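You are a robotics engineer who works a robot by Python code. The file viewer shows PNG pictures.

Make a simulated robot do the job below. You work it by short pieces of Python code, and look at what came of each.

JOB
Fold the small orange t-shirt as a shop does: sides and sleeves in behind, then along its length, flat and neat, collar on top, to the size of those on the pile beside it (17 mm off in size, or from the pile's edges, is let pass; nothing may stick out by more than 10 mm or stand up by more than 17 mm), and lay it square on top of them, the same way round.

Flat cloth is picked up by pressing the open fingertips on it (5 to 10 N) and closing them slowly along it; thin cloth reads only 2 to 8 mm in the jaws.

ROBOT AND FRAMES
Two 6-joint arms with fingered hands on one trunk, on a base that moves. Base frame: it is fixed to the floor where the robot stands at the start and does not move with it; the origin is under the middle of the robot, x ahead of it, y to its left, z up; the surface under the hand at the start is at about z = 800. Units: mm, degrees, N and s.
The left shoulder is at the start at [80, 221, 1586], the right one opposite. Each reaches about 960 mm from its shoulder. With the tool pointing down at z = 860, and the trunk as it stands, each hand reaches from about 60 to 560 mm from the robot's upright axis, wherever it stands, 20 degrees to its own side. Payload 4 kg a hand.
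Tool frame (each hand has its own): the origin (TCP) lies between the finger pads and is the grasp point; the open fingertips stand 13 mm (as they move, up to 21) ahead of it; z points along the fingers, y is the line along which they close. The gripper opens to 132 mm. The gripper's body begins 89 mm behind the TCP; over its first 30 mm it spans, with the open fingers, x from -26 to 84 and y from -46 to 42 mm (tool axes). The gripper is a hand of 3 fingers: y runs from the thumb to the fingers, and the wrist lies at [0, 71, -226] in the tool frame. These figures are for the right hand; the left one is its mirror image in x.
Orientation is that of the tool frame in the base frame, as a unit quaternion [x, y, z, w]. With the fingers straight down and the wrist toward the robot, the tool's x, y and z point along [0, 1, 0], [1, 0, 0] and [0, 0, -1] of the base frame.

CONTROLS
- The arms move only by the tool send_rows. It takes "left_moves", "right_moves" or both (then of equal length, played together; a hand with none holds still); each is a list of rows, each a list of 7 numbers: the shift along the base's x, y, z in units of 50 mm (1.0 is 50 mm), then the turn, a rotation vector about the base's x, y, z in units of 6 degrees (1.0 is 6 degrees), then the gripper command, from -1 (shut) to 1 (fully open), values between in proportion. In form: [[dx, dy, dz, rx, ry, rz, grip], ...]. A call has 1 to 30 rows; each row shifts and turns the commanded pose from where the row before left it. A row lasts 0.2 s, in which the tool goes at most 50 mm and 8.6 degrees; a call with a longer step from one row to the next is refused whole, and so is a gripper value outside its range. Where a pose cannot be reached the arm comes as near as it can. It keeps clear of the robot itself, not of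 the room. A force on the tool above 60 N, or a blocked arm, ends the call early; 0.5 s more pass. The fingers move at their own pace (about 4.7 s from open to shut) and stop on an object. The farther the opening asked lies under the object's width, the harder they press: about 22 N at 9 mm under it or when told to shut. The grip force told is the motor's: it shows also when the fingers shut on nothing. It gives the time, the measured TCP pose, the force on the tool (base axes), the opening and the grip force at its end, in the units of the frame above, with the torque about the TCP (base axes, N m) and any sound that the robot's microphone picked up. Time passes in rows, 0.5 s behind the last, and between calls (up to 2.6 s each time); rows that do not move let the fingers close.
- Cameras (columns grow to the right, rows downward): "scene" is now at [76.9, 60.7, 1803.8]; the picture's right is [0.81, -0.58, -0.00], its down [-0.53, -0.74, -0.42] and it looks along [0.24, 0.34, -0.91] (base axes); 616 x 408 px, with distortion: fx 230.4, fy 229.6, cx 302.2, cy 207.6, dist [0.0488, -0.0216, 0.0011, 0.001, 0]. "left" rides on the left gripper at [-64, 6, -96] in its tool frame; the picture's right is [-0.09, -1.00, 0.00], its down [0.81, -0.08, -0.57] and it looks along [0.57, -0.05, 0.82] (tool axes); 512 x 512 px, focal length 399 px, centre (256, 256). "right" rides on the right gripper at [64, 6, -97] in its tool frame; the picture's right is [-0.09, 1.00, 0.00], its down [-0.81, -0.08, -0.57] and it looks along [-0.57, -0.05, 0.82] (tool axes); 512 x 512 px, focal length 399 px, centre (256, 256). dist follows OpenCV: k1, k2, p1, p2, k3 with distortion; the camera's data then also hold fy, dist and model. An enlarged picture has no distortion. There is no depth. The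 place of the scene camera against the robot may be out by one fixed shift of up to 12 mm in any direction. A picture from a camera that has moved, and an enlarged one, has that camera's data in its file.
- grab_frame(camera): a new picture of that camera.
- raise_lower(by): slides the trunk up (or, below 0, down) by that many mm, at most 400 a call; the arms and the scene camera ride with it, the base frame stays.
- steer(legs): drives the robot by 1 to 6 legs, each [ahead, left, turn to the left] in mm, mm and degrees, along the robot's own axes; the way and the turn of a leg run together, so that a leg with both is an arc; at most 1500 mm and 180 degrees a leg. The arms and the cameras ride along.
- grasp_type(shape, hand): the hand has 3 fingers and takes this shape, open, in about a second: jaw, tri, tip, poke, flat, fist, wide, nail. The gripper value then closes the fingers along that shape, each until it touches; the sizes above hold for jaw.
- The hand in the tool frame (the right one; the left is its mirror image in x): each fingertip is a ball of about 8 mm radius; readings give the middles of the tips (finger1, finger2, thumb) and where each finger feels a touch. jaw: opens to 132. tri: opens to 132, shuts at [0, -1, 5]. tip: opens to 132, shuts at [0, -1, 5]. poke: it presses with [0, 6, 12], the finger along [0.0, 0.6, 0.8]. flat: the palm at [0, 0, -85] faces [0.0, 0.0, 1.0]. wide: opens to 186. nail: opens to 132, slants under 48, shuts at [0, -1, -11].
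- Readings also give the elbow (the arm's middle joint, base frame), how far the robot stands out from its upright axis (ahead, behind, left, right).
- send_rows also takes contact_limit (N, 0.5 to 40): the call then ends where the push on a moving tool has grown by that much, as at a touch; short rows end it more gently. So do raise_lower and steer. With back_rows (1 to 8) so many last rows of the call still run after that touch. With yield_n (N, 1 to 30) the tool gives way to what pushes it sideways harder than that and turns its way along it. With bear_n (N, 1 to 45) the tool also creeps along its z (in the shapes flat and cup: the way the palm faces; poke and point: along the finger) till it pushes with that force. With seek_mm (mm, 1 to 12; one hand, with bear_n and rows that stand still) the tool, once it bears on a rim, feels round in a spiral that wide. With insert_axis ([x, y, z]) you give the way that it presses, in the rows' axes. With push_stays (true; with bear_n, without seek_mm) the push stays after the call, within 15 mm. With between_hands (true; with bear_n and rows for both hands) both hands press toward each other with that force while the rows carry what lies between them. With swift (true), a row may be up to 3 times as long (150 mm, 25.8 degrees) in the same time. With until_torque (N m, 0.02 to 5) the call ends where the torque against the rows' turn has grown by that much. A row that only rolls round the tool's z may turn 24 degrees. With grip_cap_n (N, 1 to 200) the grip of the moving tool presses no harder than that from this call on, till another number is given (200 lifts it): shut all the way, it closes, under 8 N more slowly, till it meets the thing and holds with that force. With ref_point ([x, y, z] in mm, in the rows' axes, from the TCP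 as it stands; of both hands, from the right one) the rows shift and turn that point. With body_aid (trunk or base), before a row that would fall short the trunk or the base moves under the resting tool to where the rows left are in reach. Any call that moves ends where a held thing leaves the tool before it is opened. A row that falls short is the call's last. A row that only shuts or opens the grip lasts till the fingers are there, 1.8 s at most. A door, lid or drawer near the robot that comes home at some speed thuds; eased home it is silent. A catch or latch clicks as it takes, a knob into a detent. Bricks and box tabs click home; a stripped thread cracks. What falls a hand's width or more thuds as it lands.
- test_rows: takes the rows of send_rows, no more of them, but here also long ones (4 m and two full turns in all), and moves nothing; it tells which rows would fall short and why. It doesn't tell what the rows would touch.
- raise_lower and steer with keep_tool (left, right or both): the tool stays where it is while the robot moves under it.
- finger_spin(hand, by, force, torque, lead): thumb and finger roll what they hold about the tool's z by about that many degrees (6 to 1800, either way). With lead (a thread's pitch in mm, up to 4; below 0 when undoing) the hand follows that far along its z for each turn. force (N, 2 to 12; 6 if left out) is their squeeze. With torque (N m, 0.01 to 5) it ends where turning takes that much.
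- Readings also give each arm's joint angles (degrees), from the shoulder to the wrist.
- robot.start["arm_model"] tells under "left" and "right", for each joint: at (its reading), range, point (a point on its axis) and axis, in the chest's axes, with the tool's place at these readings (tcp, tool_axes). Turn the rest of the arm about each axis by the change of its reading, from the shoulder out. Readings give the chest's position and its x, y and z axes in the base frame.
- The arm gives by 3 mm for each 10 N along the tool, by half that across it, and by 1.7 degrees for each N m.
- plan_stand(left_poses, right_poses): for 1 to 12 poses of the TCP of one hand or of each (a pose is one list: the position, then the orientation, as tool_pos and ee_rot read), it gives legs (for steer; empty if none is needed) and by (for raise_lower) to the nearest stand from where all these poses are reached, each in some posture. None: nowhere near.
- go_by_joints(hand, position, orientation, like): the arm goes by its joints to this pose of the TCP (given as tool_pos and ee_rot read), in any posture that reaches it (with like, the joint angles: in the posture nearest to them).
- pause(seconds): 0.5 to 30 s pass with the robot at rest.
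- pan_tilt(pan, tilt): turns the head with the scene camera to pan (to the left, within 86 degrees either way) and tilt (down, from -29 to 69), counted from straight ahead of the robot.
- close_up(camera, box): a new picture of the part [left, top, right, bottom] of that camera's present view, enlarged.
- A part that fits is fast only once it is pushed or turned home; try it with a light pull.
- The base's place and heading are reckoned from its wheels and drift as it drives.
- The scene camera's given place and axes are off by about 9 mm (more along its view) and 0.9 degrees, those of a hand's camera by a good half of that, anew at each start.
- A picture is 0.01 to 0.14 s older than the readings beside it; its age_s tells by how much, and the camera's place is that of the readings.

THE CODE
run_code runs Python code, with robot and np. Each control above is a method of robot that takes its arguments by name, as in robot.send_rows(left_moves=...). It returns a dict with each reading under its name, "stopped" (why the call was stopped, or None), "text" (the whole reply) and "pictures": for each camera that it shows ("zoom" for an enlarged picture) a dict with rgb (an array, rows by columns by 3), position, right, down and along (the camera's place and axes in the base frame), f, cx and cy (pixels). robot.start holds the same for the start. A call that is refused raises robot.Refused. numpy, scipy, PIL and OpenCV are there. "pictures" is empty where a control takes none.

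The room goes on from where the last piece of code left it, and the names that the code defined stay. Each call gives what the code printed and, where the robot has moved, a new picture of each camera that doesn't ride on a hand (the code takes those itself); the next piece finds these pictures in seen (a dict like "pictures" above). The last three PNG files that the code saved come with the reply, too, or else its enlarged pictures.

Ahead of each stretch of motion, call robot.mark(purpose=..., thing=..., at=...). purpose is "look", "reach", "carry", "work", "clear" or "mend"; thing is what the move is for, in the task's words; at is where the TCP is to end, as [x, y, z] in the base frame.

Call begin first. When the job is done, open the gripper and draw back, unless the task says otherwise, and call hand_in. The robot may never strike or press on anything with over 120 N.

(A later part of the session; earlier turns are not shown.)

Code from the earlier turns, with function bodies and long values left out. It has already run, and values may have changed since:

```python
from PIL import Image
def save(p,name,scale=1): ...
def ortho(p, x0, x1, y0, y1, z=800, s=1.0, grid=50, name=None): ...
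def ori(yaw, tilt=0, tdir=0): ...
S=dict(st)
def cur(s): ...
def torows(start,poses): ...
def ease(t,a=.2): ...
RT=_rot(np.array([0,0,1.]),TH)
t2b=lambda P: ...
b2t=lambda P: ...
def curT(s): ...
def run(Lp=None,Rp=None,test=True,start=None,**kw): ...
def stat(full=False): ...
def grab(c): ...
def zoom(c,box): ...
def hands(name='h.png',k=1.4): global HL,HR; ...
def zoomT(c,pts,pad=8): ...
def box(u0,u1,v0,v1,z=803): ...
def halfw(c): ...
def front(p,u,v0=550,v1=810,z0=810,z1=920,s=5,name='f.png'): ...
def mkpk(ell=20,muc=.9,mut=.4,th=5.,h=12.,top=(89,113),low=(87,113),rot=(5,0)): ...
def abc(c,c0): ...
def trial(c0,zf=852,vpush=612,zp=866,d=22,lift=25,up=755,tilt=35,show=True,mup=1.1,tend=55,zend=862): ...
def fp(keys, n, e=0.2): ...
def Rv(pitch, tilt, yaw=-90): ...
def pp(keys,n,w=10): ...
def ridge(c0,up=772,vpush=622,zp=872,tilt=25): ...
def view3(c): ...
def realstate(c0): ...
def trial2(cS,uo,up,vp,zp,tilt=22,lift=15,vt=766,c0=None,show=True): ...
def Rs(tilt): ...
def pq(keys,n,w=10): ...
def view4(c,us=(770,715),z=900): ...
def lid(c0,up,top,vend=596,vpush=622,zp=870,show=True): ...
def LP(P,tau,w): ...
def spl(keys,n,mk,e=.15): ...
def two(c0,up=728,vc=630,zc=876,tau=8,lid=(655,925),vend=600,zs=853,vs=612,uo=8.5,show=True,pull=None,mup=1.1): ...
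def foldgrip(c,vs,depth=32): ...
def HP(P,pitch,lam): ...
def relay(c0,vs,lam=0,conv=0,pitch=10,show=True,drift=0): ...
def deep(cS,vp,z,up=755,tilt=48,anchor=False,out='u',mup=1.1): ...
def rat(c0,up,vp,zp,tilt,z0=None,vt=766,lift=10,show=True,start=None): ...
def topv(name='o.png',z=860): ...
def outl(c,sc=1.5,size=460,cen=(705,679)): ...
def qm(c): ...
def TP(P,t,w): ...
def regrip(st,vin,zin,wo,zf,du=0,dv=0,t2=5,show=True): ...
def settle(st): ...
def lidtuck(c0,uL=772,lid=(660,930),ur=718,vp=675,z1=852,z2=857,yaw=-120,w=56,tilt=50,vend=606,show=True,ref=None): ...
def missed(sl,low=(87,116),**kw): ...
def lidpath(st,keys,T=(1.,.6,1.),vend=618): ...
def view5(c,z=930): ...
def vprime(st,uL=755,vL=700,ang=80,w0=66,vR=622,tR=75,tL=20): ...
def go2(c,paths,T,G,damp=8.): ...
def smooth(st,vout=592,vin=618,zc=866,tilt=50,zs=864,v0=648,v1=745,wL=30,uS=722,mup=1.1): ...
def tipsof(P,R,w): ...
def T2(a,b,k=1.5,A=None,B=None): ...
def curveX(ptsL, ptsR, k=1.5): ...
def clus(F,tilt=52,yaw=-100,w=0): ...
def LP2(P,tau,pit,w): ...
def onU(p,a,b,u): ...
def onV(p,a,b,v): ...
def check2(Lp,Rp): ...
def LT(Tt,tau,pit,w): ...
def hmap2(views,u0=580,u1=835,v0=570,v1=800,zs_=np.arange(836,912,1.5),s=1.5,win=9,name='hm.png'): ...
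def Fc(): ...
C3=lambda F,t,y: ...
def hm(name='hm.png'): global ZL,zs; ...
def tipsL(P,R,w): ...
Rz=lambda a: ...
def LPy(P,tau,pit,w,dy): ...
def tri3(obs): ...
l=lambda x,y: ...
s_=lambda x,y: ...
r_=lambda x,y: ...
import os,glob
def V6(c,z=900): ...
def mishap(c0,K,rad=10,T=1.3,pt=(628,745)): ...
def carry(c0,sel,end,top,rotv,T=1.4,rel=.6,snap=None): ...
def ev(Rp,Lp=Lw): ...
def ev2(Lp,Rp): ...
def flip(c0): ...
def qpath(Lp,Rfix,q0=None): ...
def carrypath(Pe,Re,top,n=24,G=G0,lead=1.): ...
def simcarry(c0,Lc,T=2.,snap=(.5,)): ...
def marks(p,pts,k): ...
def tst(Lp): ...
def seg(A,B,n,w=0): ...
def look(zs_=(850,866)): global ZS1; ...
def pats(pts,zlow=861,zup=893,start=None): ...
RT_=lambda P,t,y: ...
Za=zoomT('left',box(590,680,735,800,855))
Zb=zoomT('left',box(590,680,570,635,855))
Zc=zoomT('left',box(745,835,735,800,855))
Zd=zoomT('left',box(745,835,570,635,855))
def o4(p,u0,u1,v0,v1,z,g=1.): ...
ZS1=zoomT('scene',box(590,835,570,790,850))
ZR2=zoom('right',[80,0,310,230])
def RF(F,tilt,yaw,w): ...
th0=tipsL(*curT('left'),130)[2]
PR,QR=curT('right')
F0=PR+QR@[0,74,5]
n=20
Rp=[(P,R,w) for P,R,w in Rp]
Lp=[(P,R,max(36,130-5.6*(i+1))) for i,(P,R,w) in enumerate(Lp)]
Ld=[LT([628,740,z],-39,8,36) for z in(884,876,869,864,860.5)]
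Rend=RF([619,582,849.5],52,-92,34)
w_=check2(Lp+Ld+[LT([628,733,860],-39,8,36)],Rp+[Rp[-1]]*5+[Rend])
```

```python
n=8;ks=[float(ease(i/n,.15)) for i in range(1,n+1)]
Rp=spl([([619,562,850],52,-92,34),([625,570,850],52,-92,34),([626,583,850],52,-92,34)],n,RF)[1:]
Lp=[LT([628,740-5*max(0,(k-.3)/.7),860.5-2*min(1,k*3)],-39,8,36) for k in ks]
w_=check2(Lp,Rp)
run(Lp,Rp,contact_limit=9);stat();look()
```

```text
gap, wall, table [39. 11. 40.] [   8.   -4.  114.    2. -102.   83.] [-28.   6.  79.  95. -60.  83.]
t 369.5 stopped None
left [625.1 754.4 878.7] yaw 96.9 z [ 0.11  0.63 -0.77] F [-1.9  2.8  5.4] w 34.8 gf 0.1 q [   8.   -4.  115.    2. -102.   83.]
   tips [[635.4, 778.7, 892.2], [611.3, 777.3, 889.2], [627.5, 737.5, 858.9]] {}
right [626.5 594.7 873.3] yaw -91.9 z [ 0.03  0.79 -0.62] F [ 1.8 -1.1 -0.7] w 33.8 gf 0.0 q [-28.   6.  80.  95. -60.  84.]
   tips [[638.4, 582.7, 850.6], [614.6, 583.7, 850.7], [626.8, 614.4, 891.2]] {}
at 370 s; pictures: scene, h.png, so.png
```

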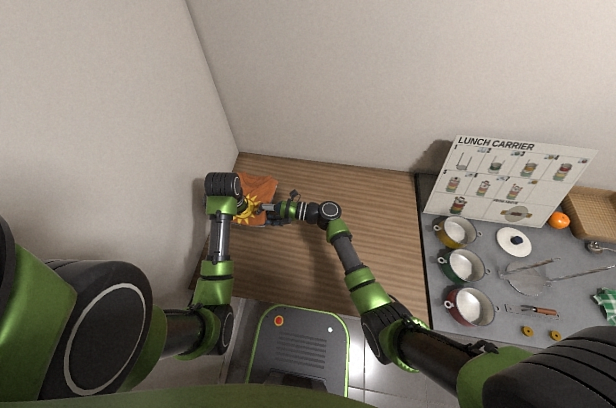

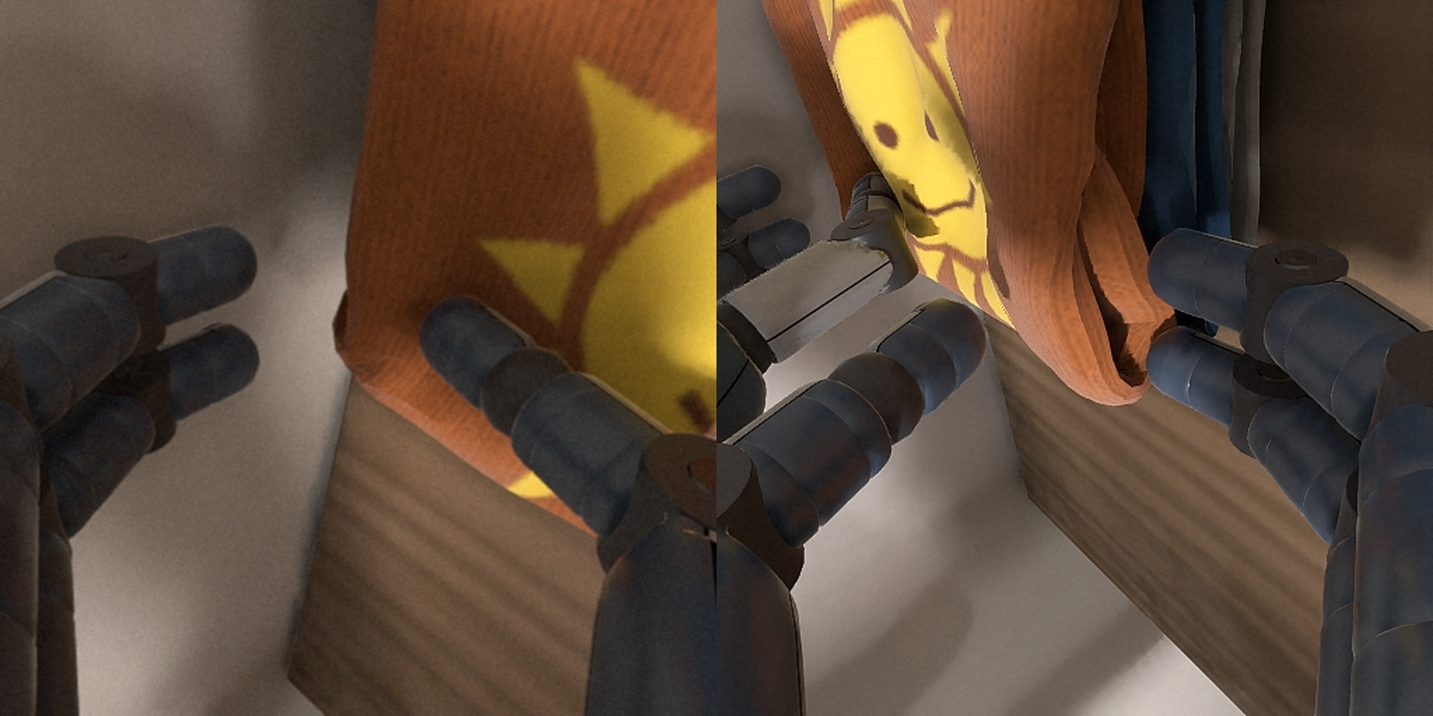

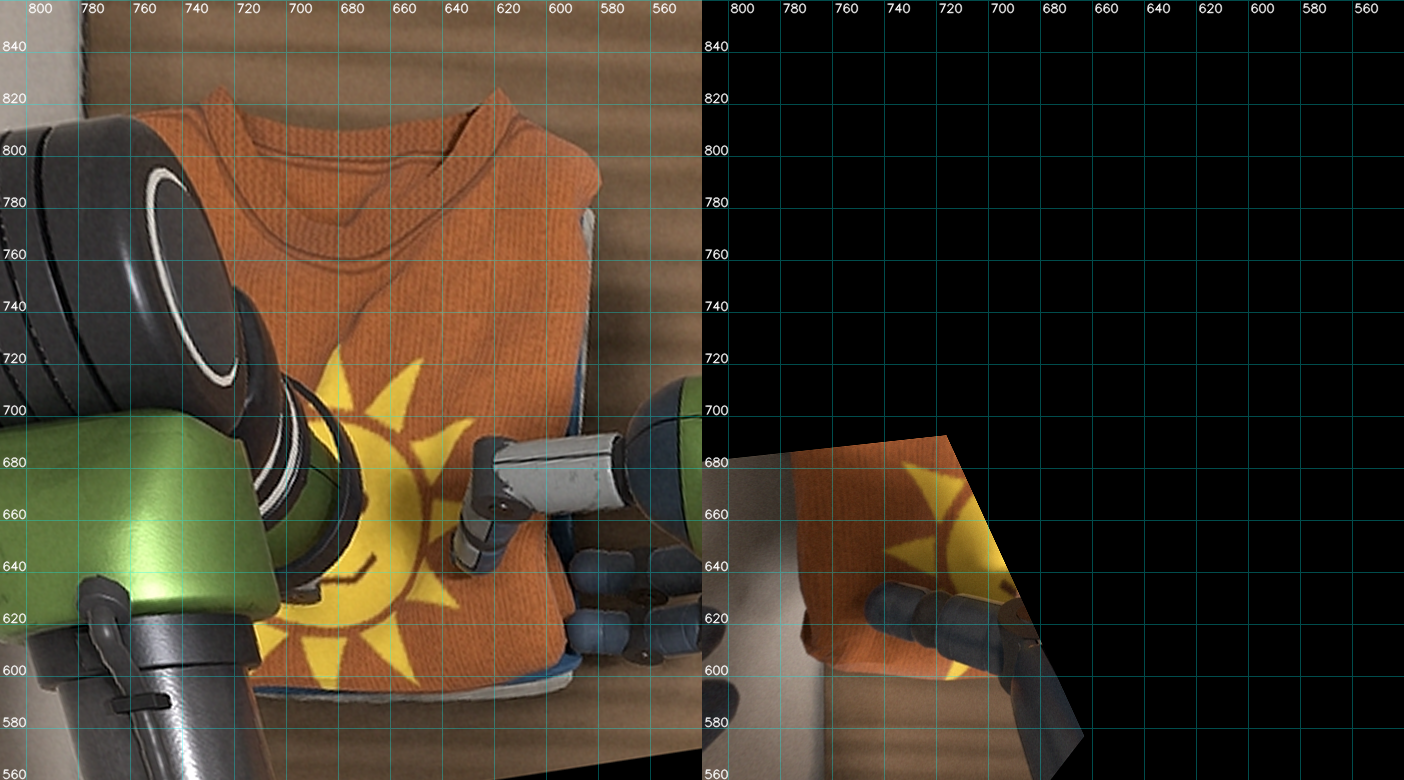

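```python
Rp=spl([([626,583,850],52,-92,34),([627,568,851],52,-92,34),([640,556,853],52,-93,34),([680,552,854],52,-97,34)],7,RF)[1:]
run(None,Rp);stat();look()
```

```text
t 371.4 stopped None
left [625.1 754.4 879.5] yaw 96.9 z [ 0.11  0.63 -0.77] F [-2.1  3.2  7.1] w 35.4 gf 0.1 q [   8.   -4.  115.    2. -102.   83.]
   tips [[635.4, 778.7, 893.0], [611.3, 777.3, 890.0], [628.6, 736.2, 859.9]] {}
right [681.4 563.2 876.5] yaw -97.4 z [ 0.09  0.78 -0.61] F [ 0.2 -0.6 -0.6] w 33.8 gf 0.0 q [-22.   9.  76.  95. -61.  84.]
   tips [[692.0, 550.1, 853.7], [668.4, 553.3, 854.0], [683.6, 582.7, 894.4]] {}
at 372 s; pictures: scene, h.png, so.png
```

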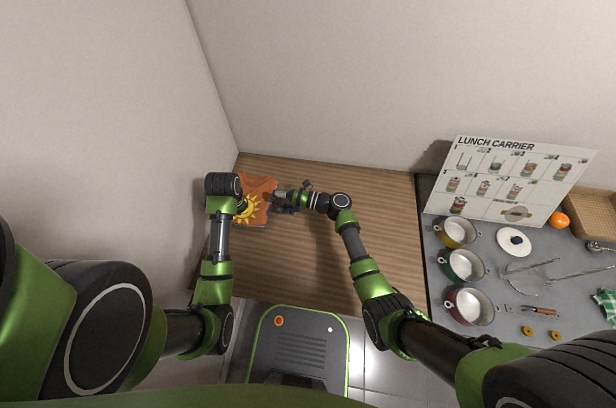

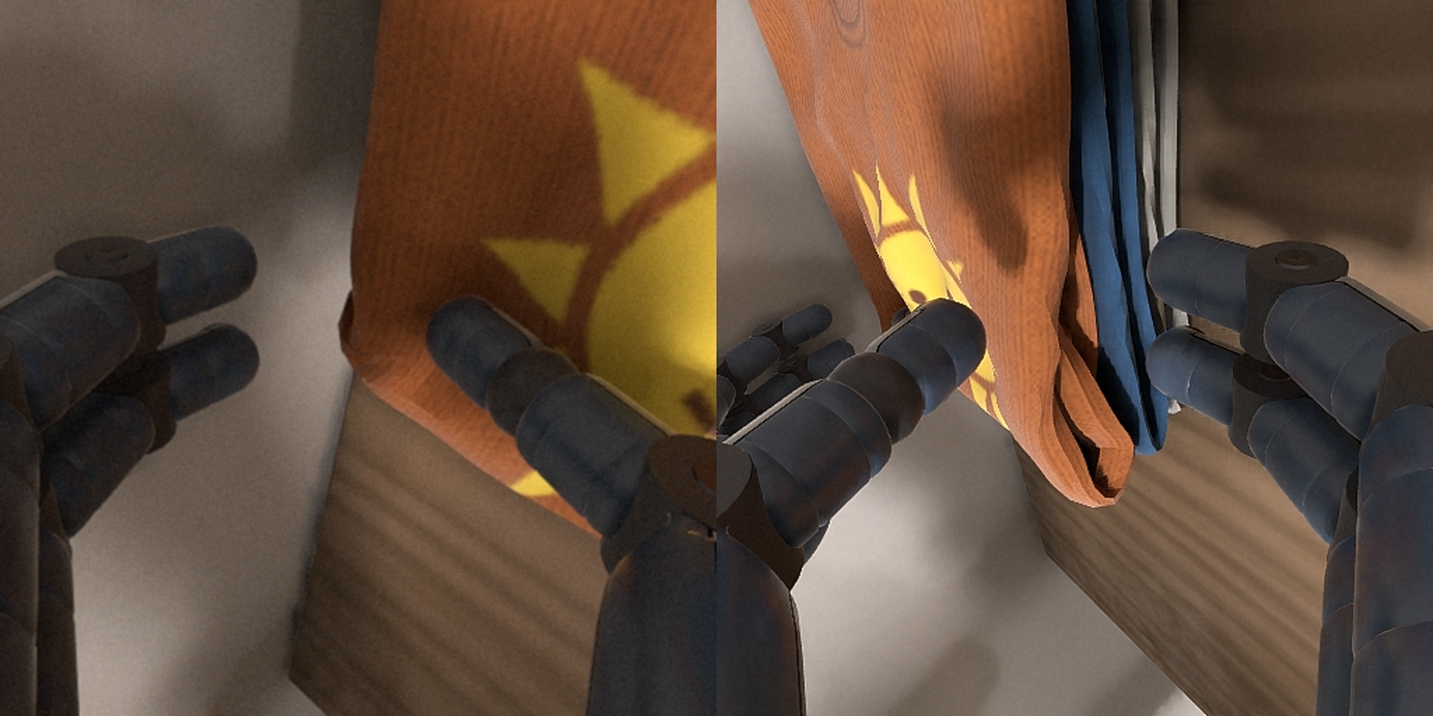

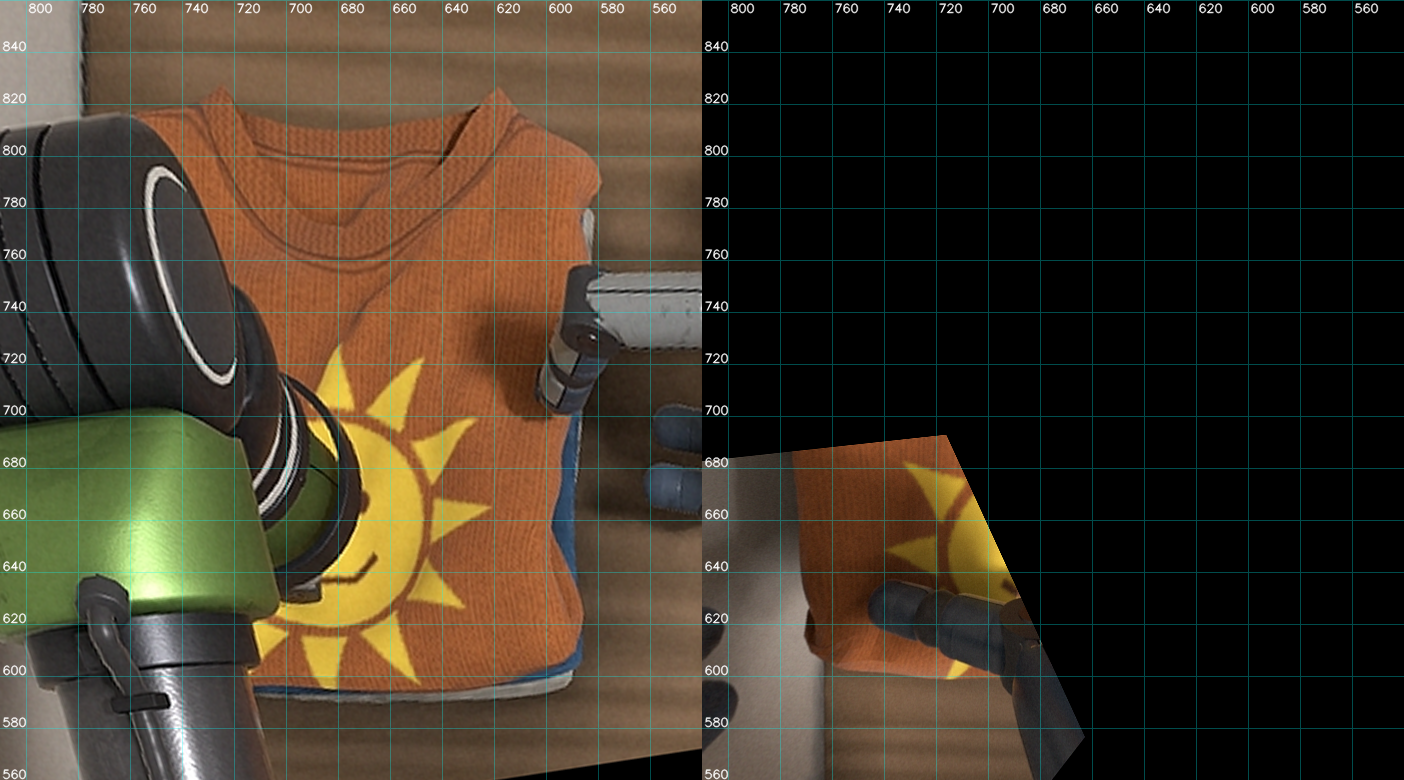

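```python
Lp=[LT([628,735,z],-39,8+(z-858)/10,36) for z in(862,868,876,884,890,893,894)]
Rp=spl([([680,552,854],52,-97,34),([730,553,853],52,-100,34),([774,560,851],52,-102,34)],7,RF)[1:]
w_=check2(Lp,Rp);t=robot.test_rows(right_moves=torows(cur('right'),[(t2b(P),RT@Q,w) for P,Q,w in Rp+[RF([776,584,850],52,-102,34)]]));print(t['text'][:200])
if w_[0]>10 and 'every row' in t['text']:
    run(Lp,Rp);stat();look()
```

```text
gap, wall, table [91. 16. 41.] [   8.   -5.  120.    3. -104.   83.] [-20.  23.  56.  99. -59.  76.]
every row is in reach
right fingertips at the last pose, as now bent (base frame): [[482.0, 852.0, 849.0], [458.0, 848.0, 850.0], [464.0, 880.0, 891.0]]
t 373.5 stopped None
left [624.6 751.7 910.5] yaw 98.6 z [ 0.16  0.63 -0.76] F [-1.3 -0.6 -1.3] w 35.6 gf 0.1 q [   8.   -6.  121.    2. -104.   82.]
   tips [[634.4, 775.8, 924.6], [610.5, 774.8, 920.2], [628.2, 731.8, 890.0]] {}
right [776.2 571.2 874.1] yaw -102.0 z [ 0.16  0.77 -0.61] F [ 0.8 -0.6 -1.3] w 33.8 gf 0.0 q [-20.  22.  57.  99. -59.  76.]
   tips [[785.8, 557.4, 851.3], [762.6, 562.5, 851.5], [780.0, 590.5, 892.0]] {}
at 374 s; pictures: scene, h.png, so.png
```

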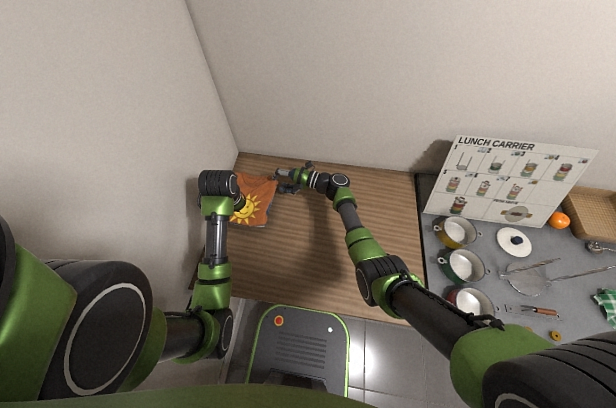

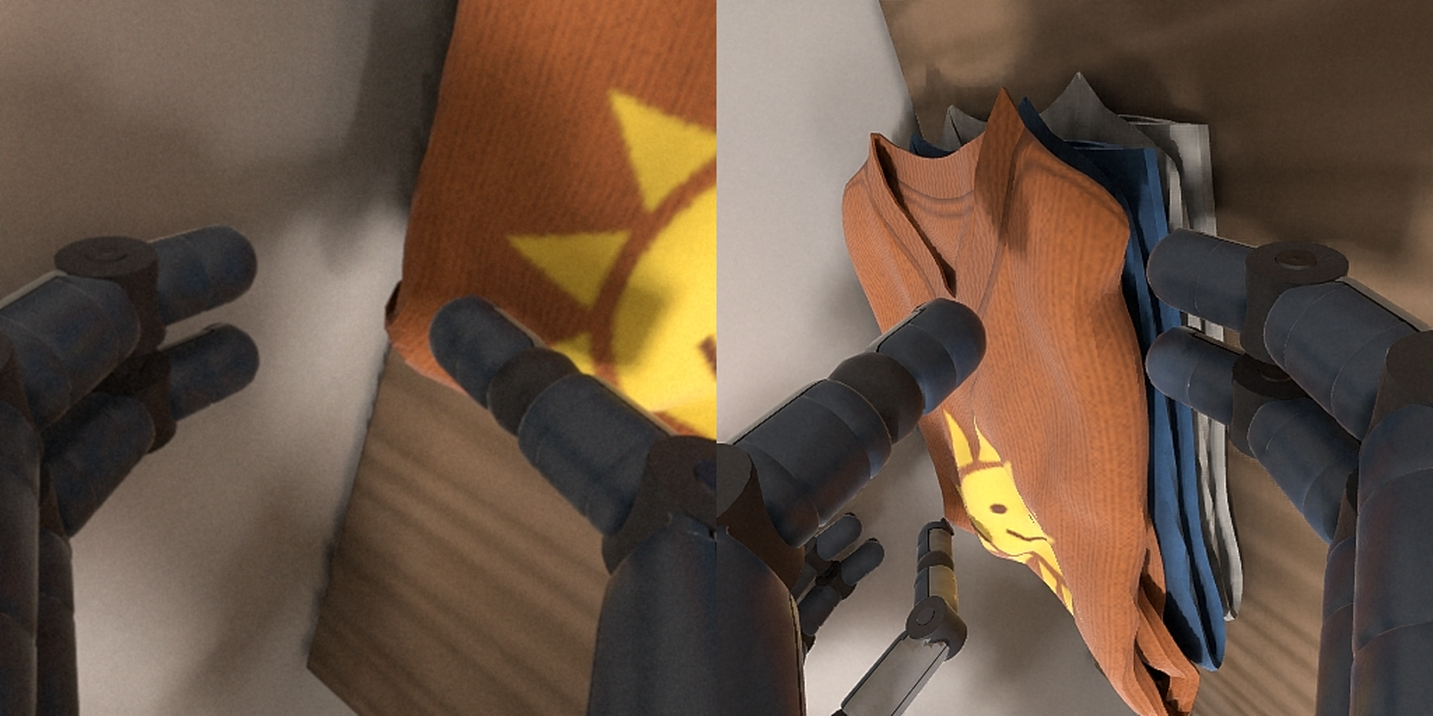

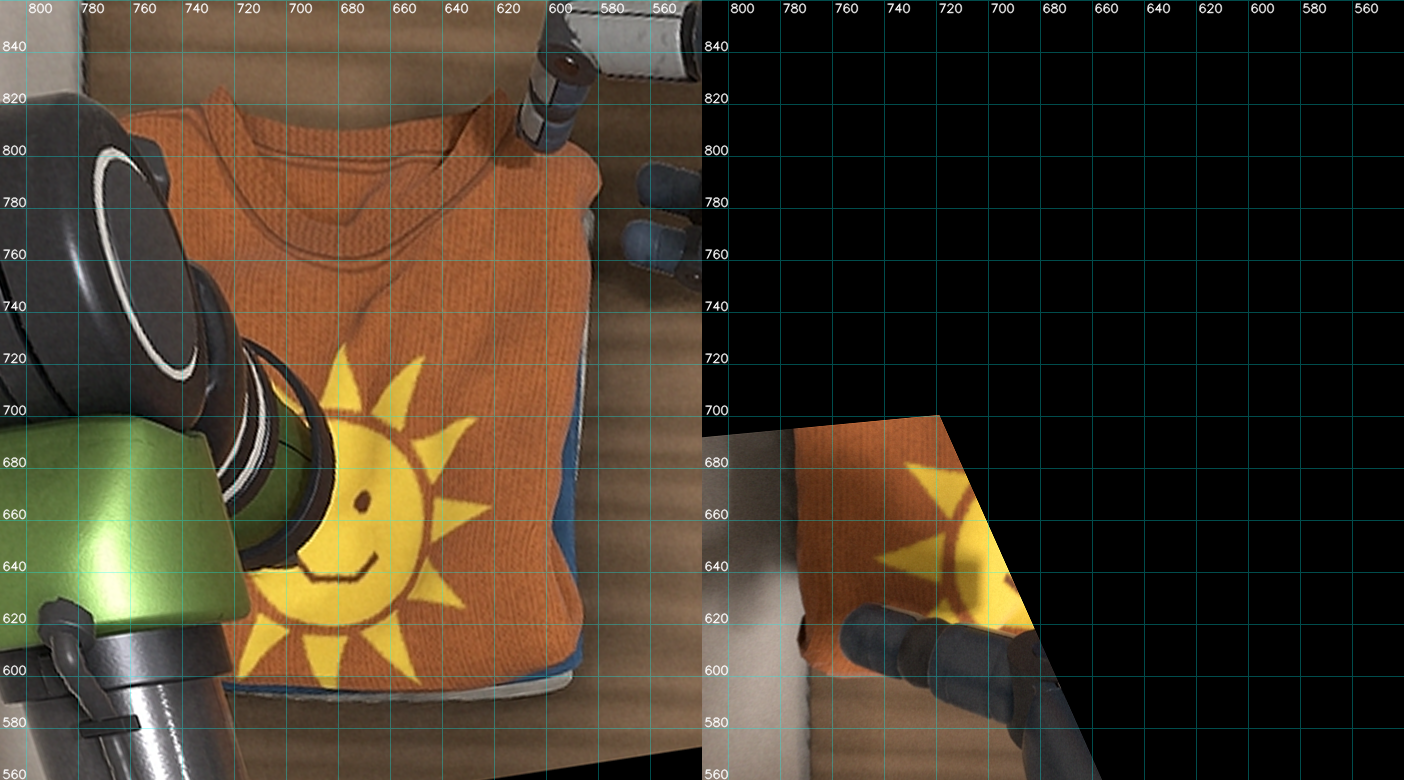

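```python
robot.mark(purpose='work',thing='orange t-shirt: tuck the shoulder in to the size of the pile',at=t2b(np.array([778,595,874.])).tolist())
n=11
Lp=spl([([628,735,894],-39,11.6,36),([700,738,902],-39,9,36),([768,741,893],-39,7,36),([772,741,880],-39,6,36)],n,LT)[1:]
Rp=spl([([774,560,851],52,-102,34),([777,565,850],52,-96,34)],n,RF)[1:]
Ld=[LT([772,741,z],-39,6,36) for z in(873,867,862,859,857)]
m=8;ks=[float(ease(i/m,.15)) for i in range(1,m+1)]
Rq=[RF([777,565+18.5*k,850],52,-96,34) for k in ks];Lq=[LT([772,741-5*max(0,(k-.3)/.7),857],-39,6,36) for k in ks]
w_=check2(Lp+Ld+Lq,Rp+[Rp[-1]]*5+Rq)
if w_[0]>10 and w_[1]>8:
    run(Lp,Rp);run(Ld,None,contact_limit=7);stat()
    if 1.5<b2t(S['left_force'])[2]<10:
        run(Lq,Rq,contact_limit=9);stat()
    look()
```

```text
gap, wall, table [40. 10. 40.] [  6.  19.  85.   2. -98.  85.] [-22.  30.  44. 100. -64.  71.]
t 378.0 stopped None
left [770.6 758.3 877.4] yaw 94.7 z [ 0.08  0.63 -0.77] F [-1.2 -1.2  2.7] w 35.4 gf 0.1 q [  6.  18.  87.   2. -99.  84.]
   tips [[781.6, 782.6, 890.5], [757.4, 781.4, 888.3], [772.6, 741.0, 858.9]] {}
right [779.  576.3 872.5] yaw -96.1 z [ 0.09  0.78 -0.62] F [ 0.6 -0.4 -1.4] w 33.8 gf 0.0 q [-20.  27.  49.  98. -65.  74.]
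   tips [[790.0, 563.3, 849.9], [766.4, 566.1, 850.0], [780.8, 596.0, 890.3]] {}
t 380.1 stopped None
left [769.9 755.4 877.1] yaw 94.9 z [ 0.08  0.63 -0.77] F [-0.8  3.2  5.8] w 34.6 gf 0.0 q [  6.  18.  87.   1. -99.  85.]
   tips [[780.8, 779.6, 890.2], [756.5, 778.4, 888.0], [772.2, 737.3, 857.8]] {}
right [777.8 595.2 872.8] yaw -95.8 z [ 0.08  0.79 -0.61] F [ 1.1 -0.9 -0.7] w 33.8 gf 0.1 q [-22.  29.  46. 100. -64.  72.]
   tips [[788.9, 582.4, 850.0], [765.2, 585.0, 850.2], [779.5, 614.7, 890.7]] {}
at 380 s; pictures: scene, h.png, so.png
```

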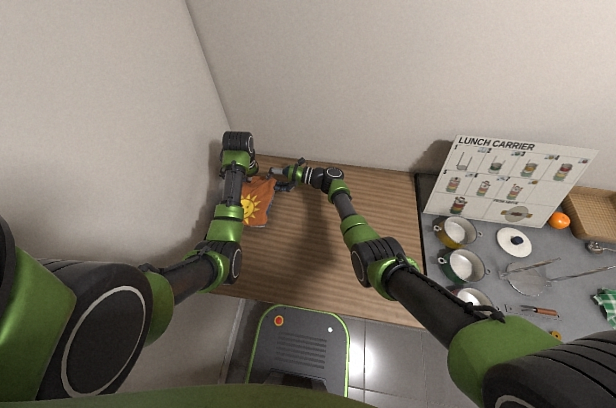

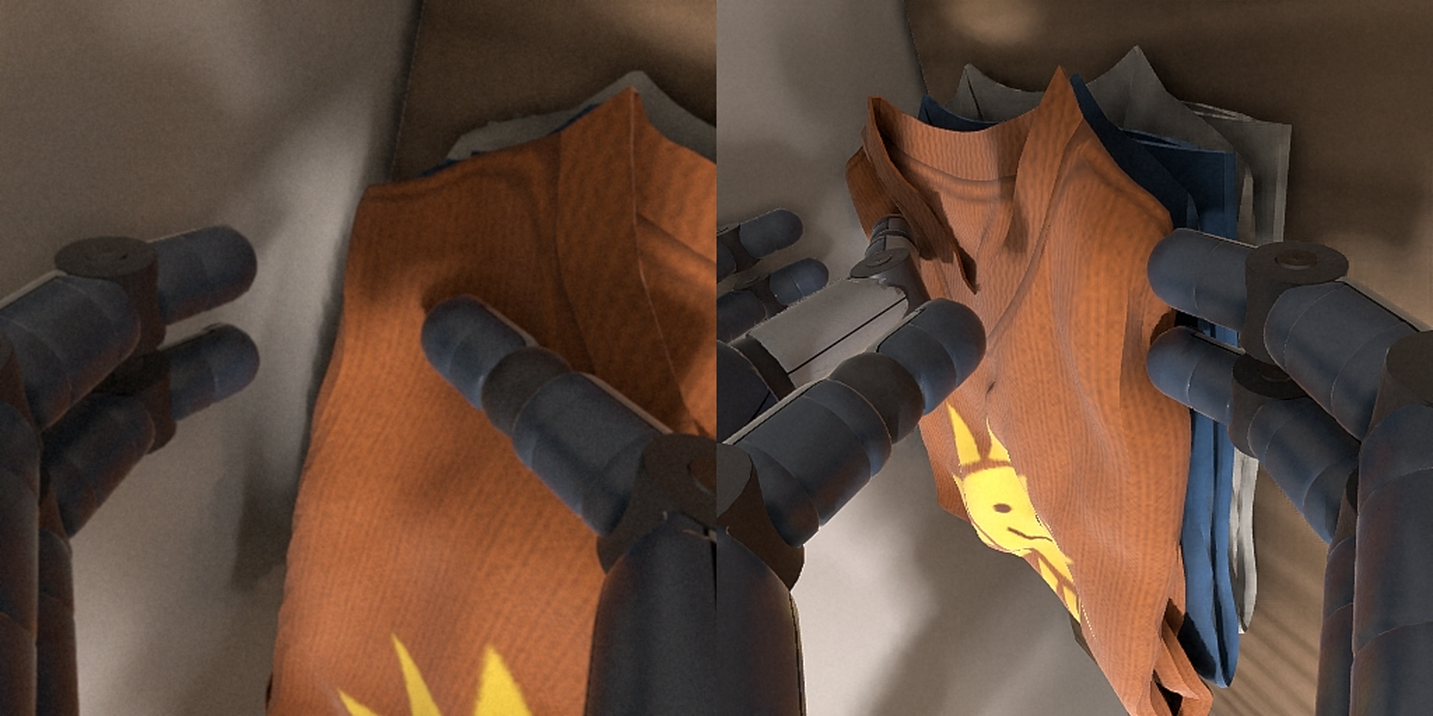

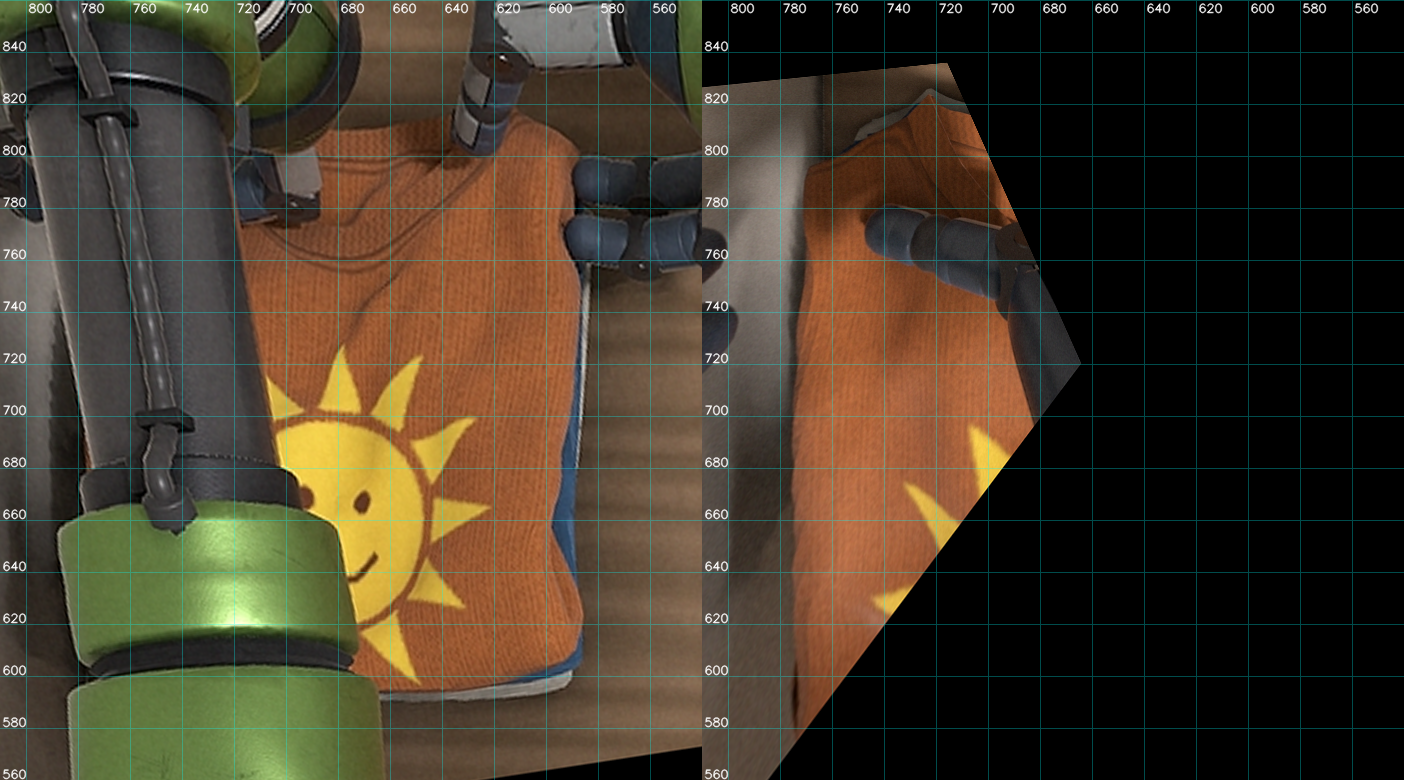

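```python
robot.mark(purpose='clear',thing='orange t-shirt',at=t2b(np.array([755,676,1075.])).tolist())
Rp=[RF([777,v,z],52,-96,34) for v,z in((580,850),(573,850.5),(564,852),(555,854),(548,857),(544,859),(542,860))]
Lp=[LT([772,736,z],-39,6+(z-857)/10,36) for z in(857,858,863,872,882,890,894)]
run(Lp,Rp);stat();look()
```

```text
t 382.1 stopped None
left [768.1 752.8 911.8] yaw 97.6 z [ 0.13  0.63 -0.77] F [-1.  -0.6 -1.1] w 35.2 gf 0.0 q [   6.   17.   94.    2. -102.   85.]
   tips [[778.2, 777.1, 925.4], [754.2, 775.8, 921.8], [770.9, 733.7, 892.5]] {}
right [779.  553.5 882.5] yaw -96.3 z [ 0.09  0.78 -0.61] F [ 1.2 -0.7 -1.3] w 33.8 gf 0.1 q [-17.  25.  54.  97. -67.  78.]
   tips [[789.9, 540.5, 859.7], [766.3, 543.4, 859.9], [780.9, 573.0, 900.4]] {}
at 382 s; pictures: scene, h.png, so.png
```

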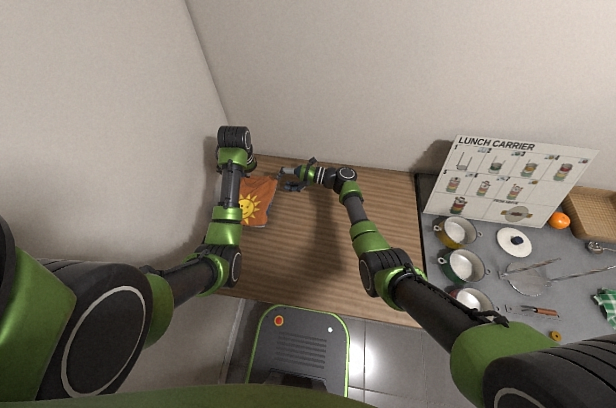

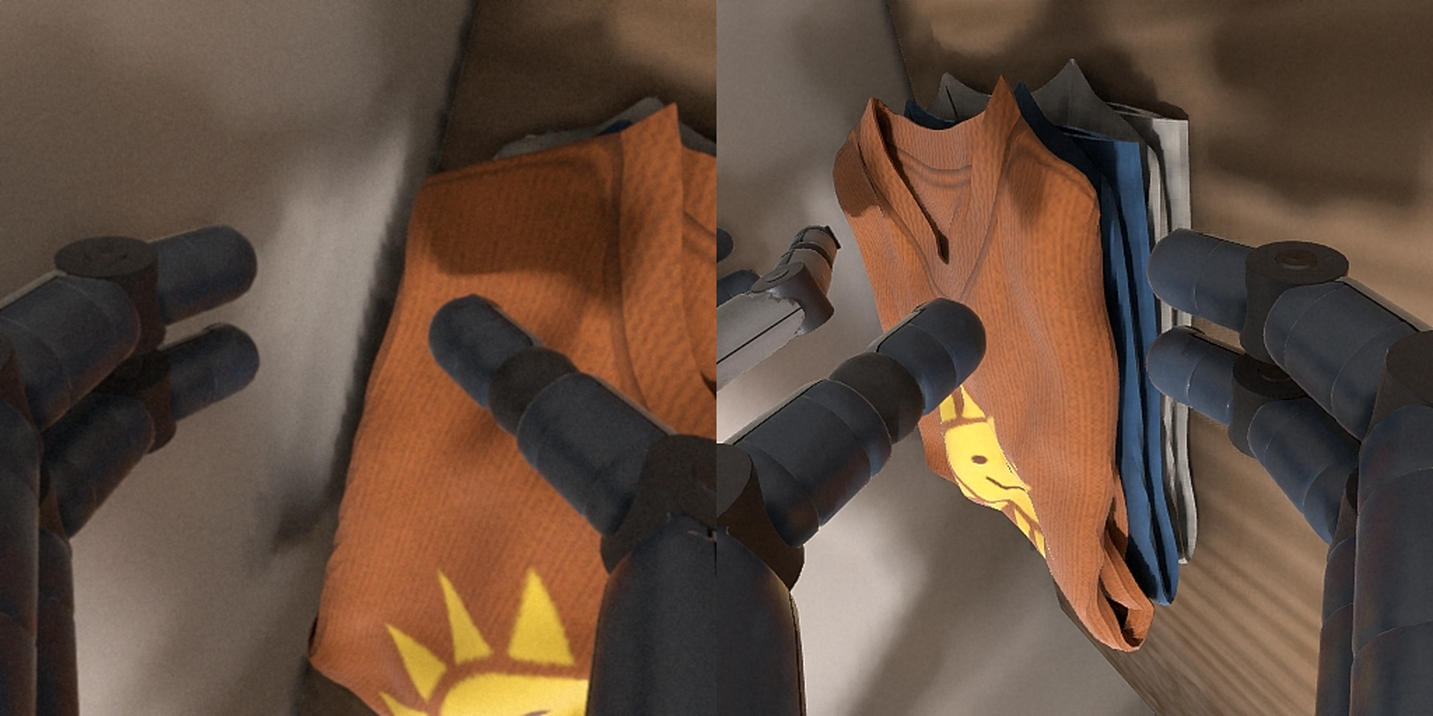

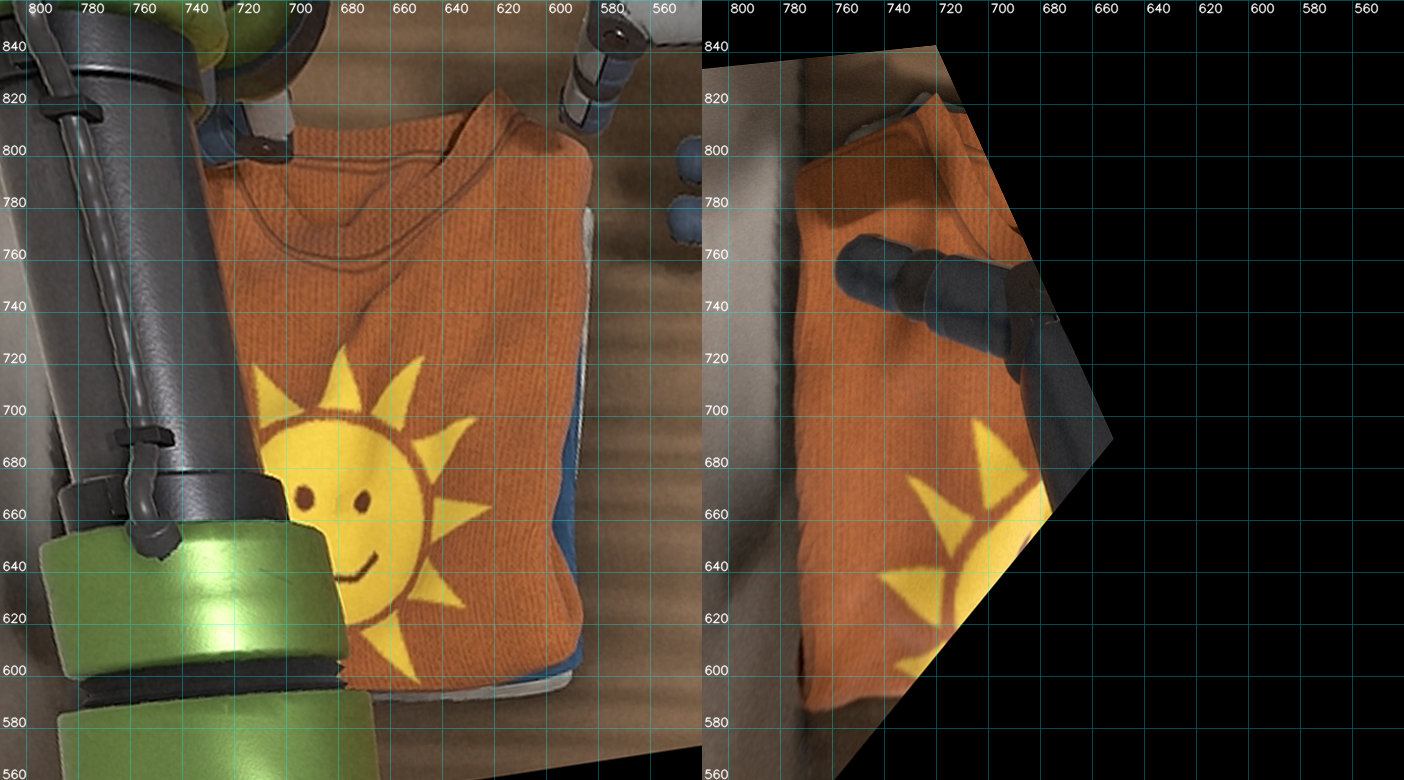

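```python
n=19;PL=curT('left')[0]
Lp=spl([(PL,-39,9.7,36),([765,738,955],-33,15,60),([758,702,1020],-20,22,100),([755,676,1075],-10,27,132)],n,LP2)[1:]
Lp=[(P,R,min(132,36+6*(i+1))) for i,(P,R,w) in enumerate(Lp)]
PR=curT('right')[0]
Rp=spl([(PR,52,-96),([755,505,915],53,-99),([690,440,950],54,-105),([640,400,965],54,-110)],n,RT_)[1:]
Rp=[(P,R,min(132,34+6*(i+1))) for i,(P,R,w) in enumerate(Rp)]
w_=check2(Lp,Rp)
if w_[0]>10 and w_[1]>8 and w_[2]>20:
    run(Lp,Rp,grip_cap_n=200);stat()
    hands('h.png'); topv('o.png',z=860); R_=hm('hm.png')
```

```text
gap, wall, table [85. 13. 49.] [  13.   18.  121.   39. -114.   95.] [ -2. -11. 111.  90. -67. 100.]
t 386.4 stopped None
left [ 755.8  675.6 1075.1] yaw 94.7 z [ 0.45  0.18 -0.88] F [-1.9  0.3 -1.2] w 131.4 gf 0.1 q [  12.   18.  122.   39. -114.   95.]
   tips [[763.1, 749.4, 1087.1], [741.3, 749.8, 1077.3], [763.2, 602.5, 1059.7]] {}
right [639.5 399.3 965.1] yaw -109.6 z [ 0.27  0.76 -0.59] F [ 0.5 -0.2 -0.3] w 132.0 gf 0.1 q [ -2. -11. 112.  90. -68. 100.]
   tips [[637.8, 357.5, 902.7], [614.9, 366.3, 902.6], [655.3, 444.7, 1023.5]] {}
median 866.5 p90/p99 [872.5 877. ] u [595. 823.] v [584. 774.]
at 386 s; pictures: scene, h.png, o.png, hm.png
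```

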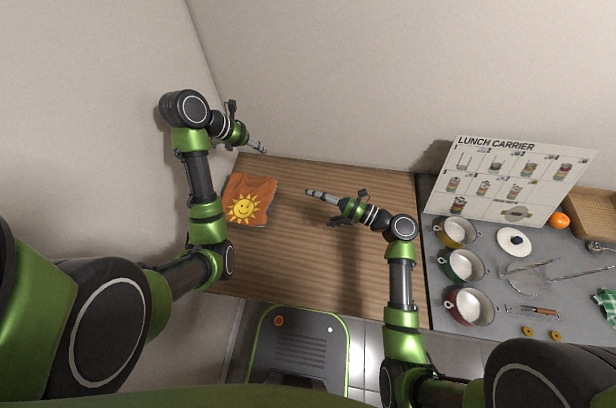

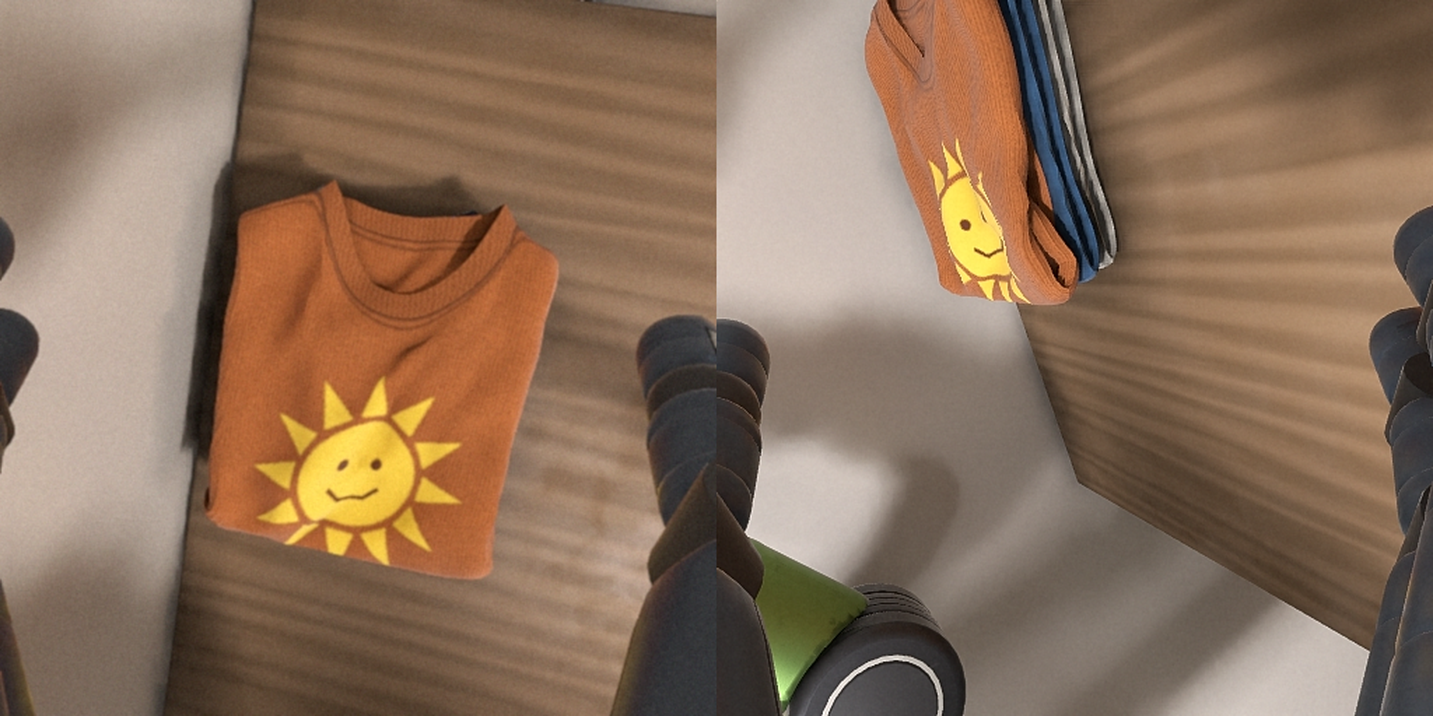

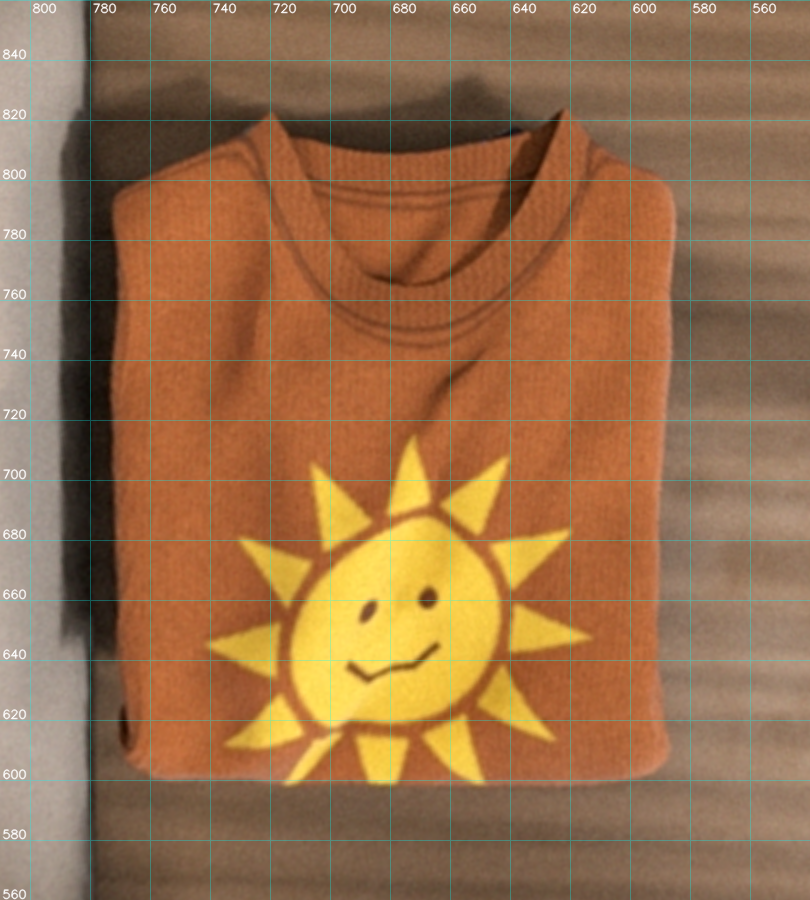

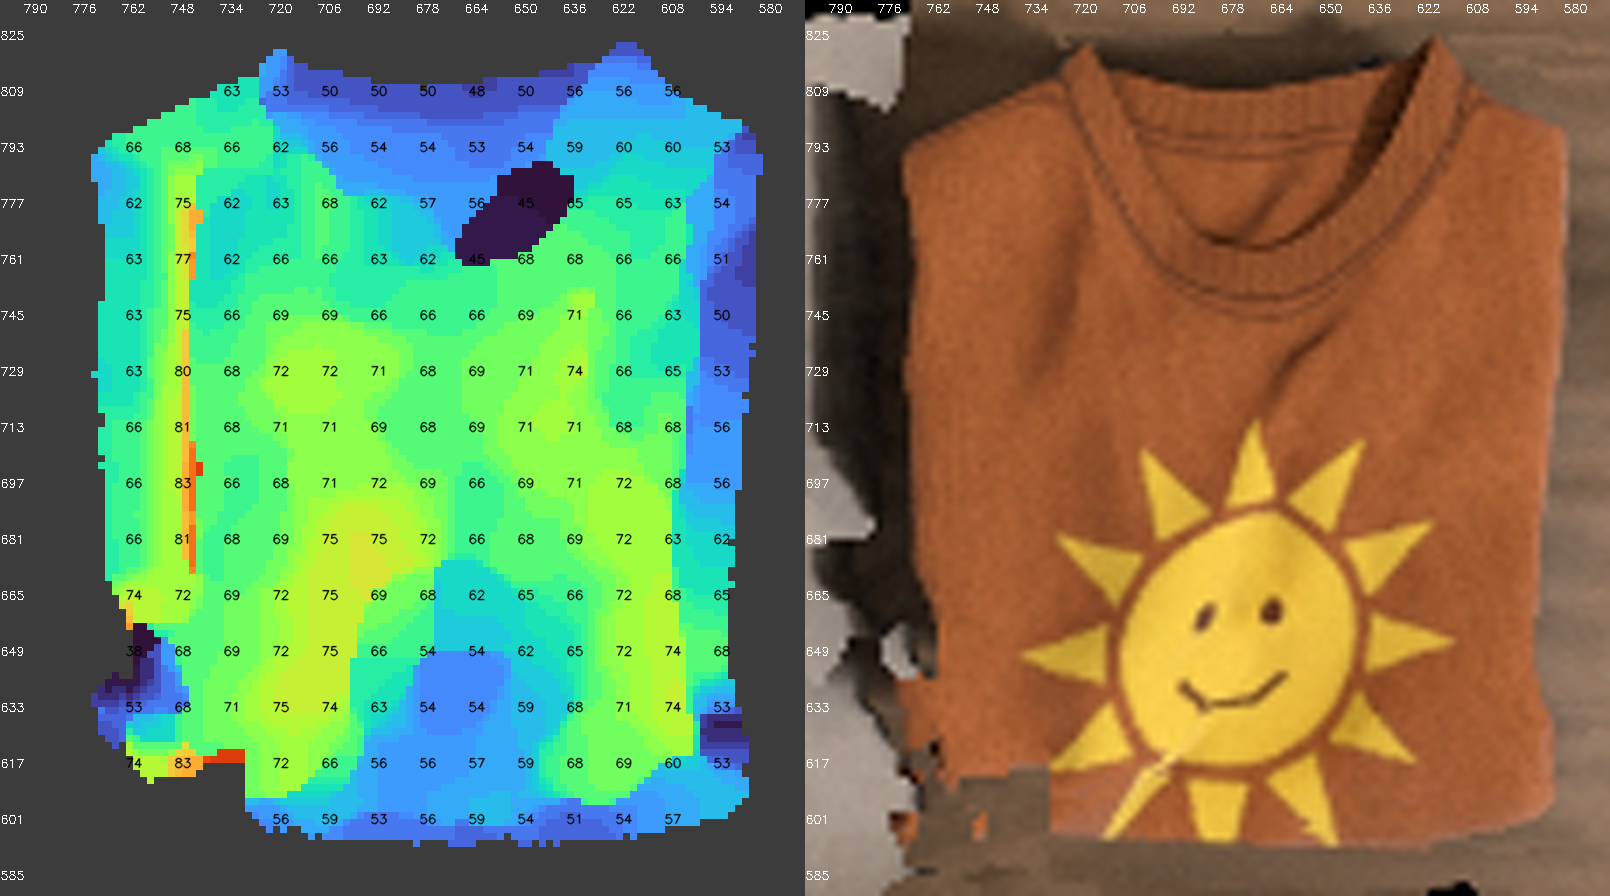

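```python
ZS1=zoomT('scene',box(590,835,570,790,850));save(ZS1,'s.png',1.6)
ZR2=zoom('right',[80,0,310,230]);save(ZR2,'r.png',1.6)
sc_=grab('scene');save(sc_,'z.png',2)
```

```text
at 386 s; pictures: s.png, r.png, z.png
```

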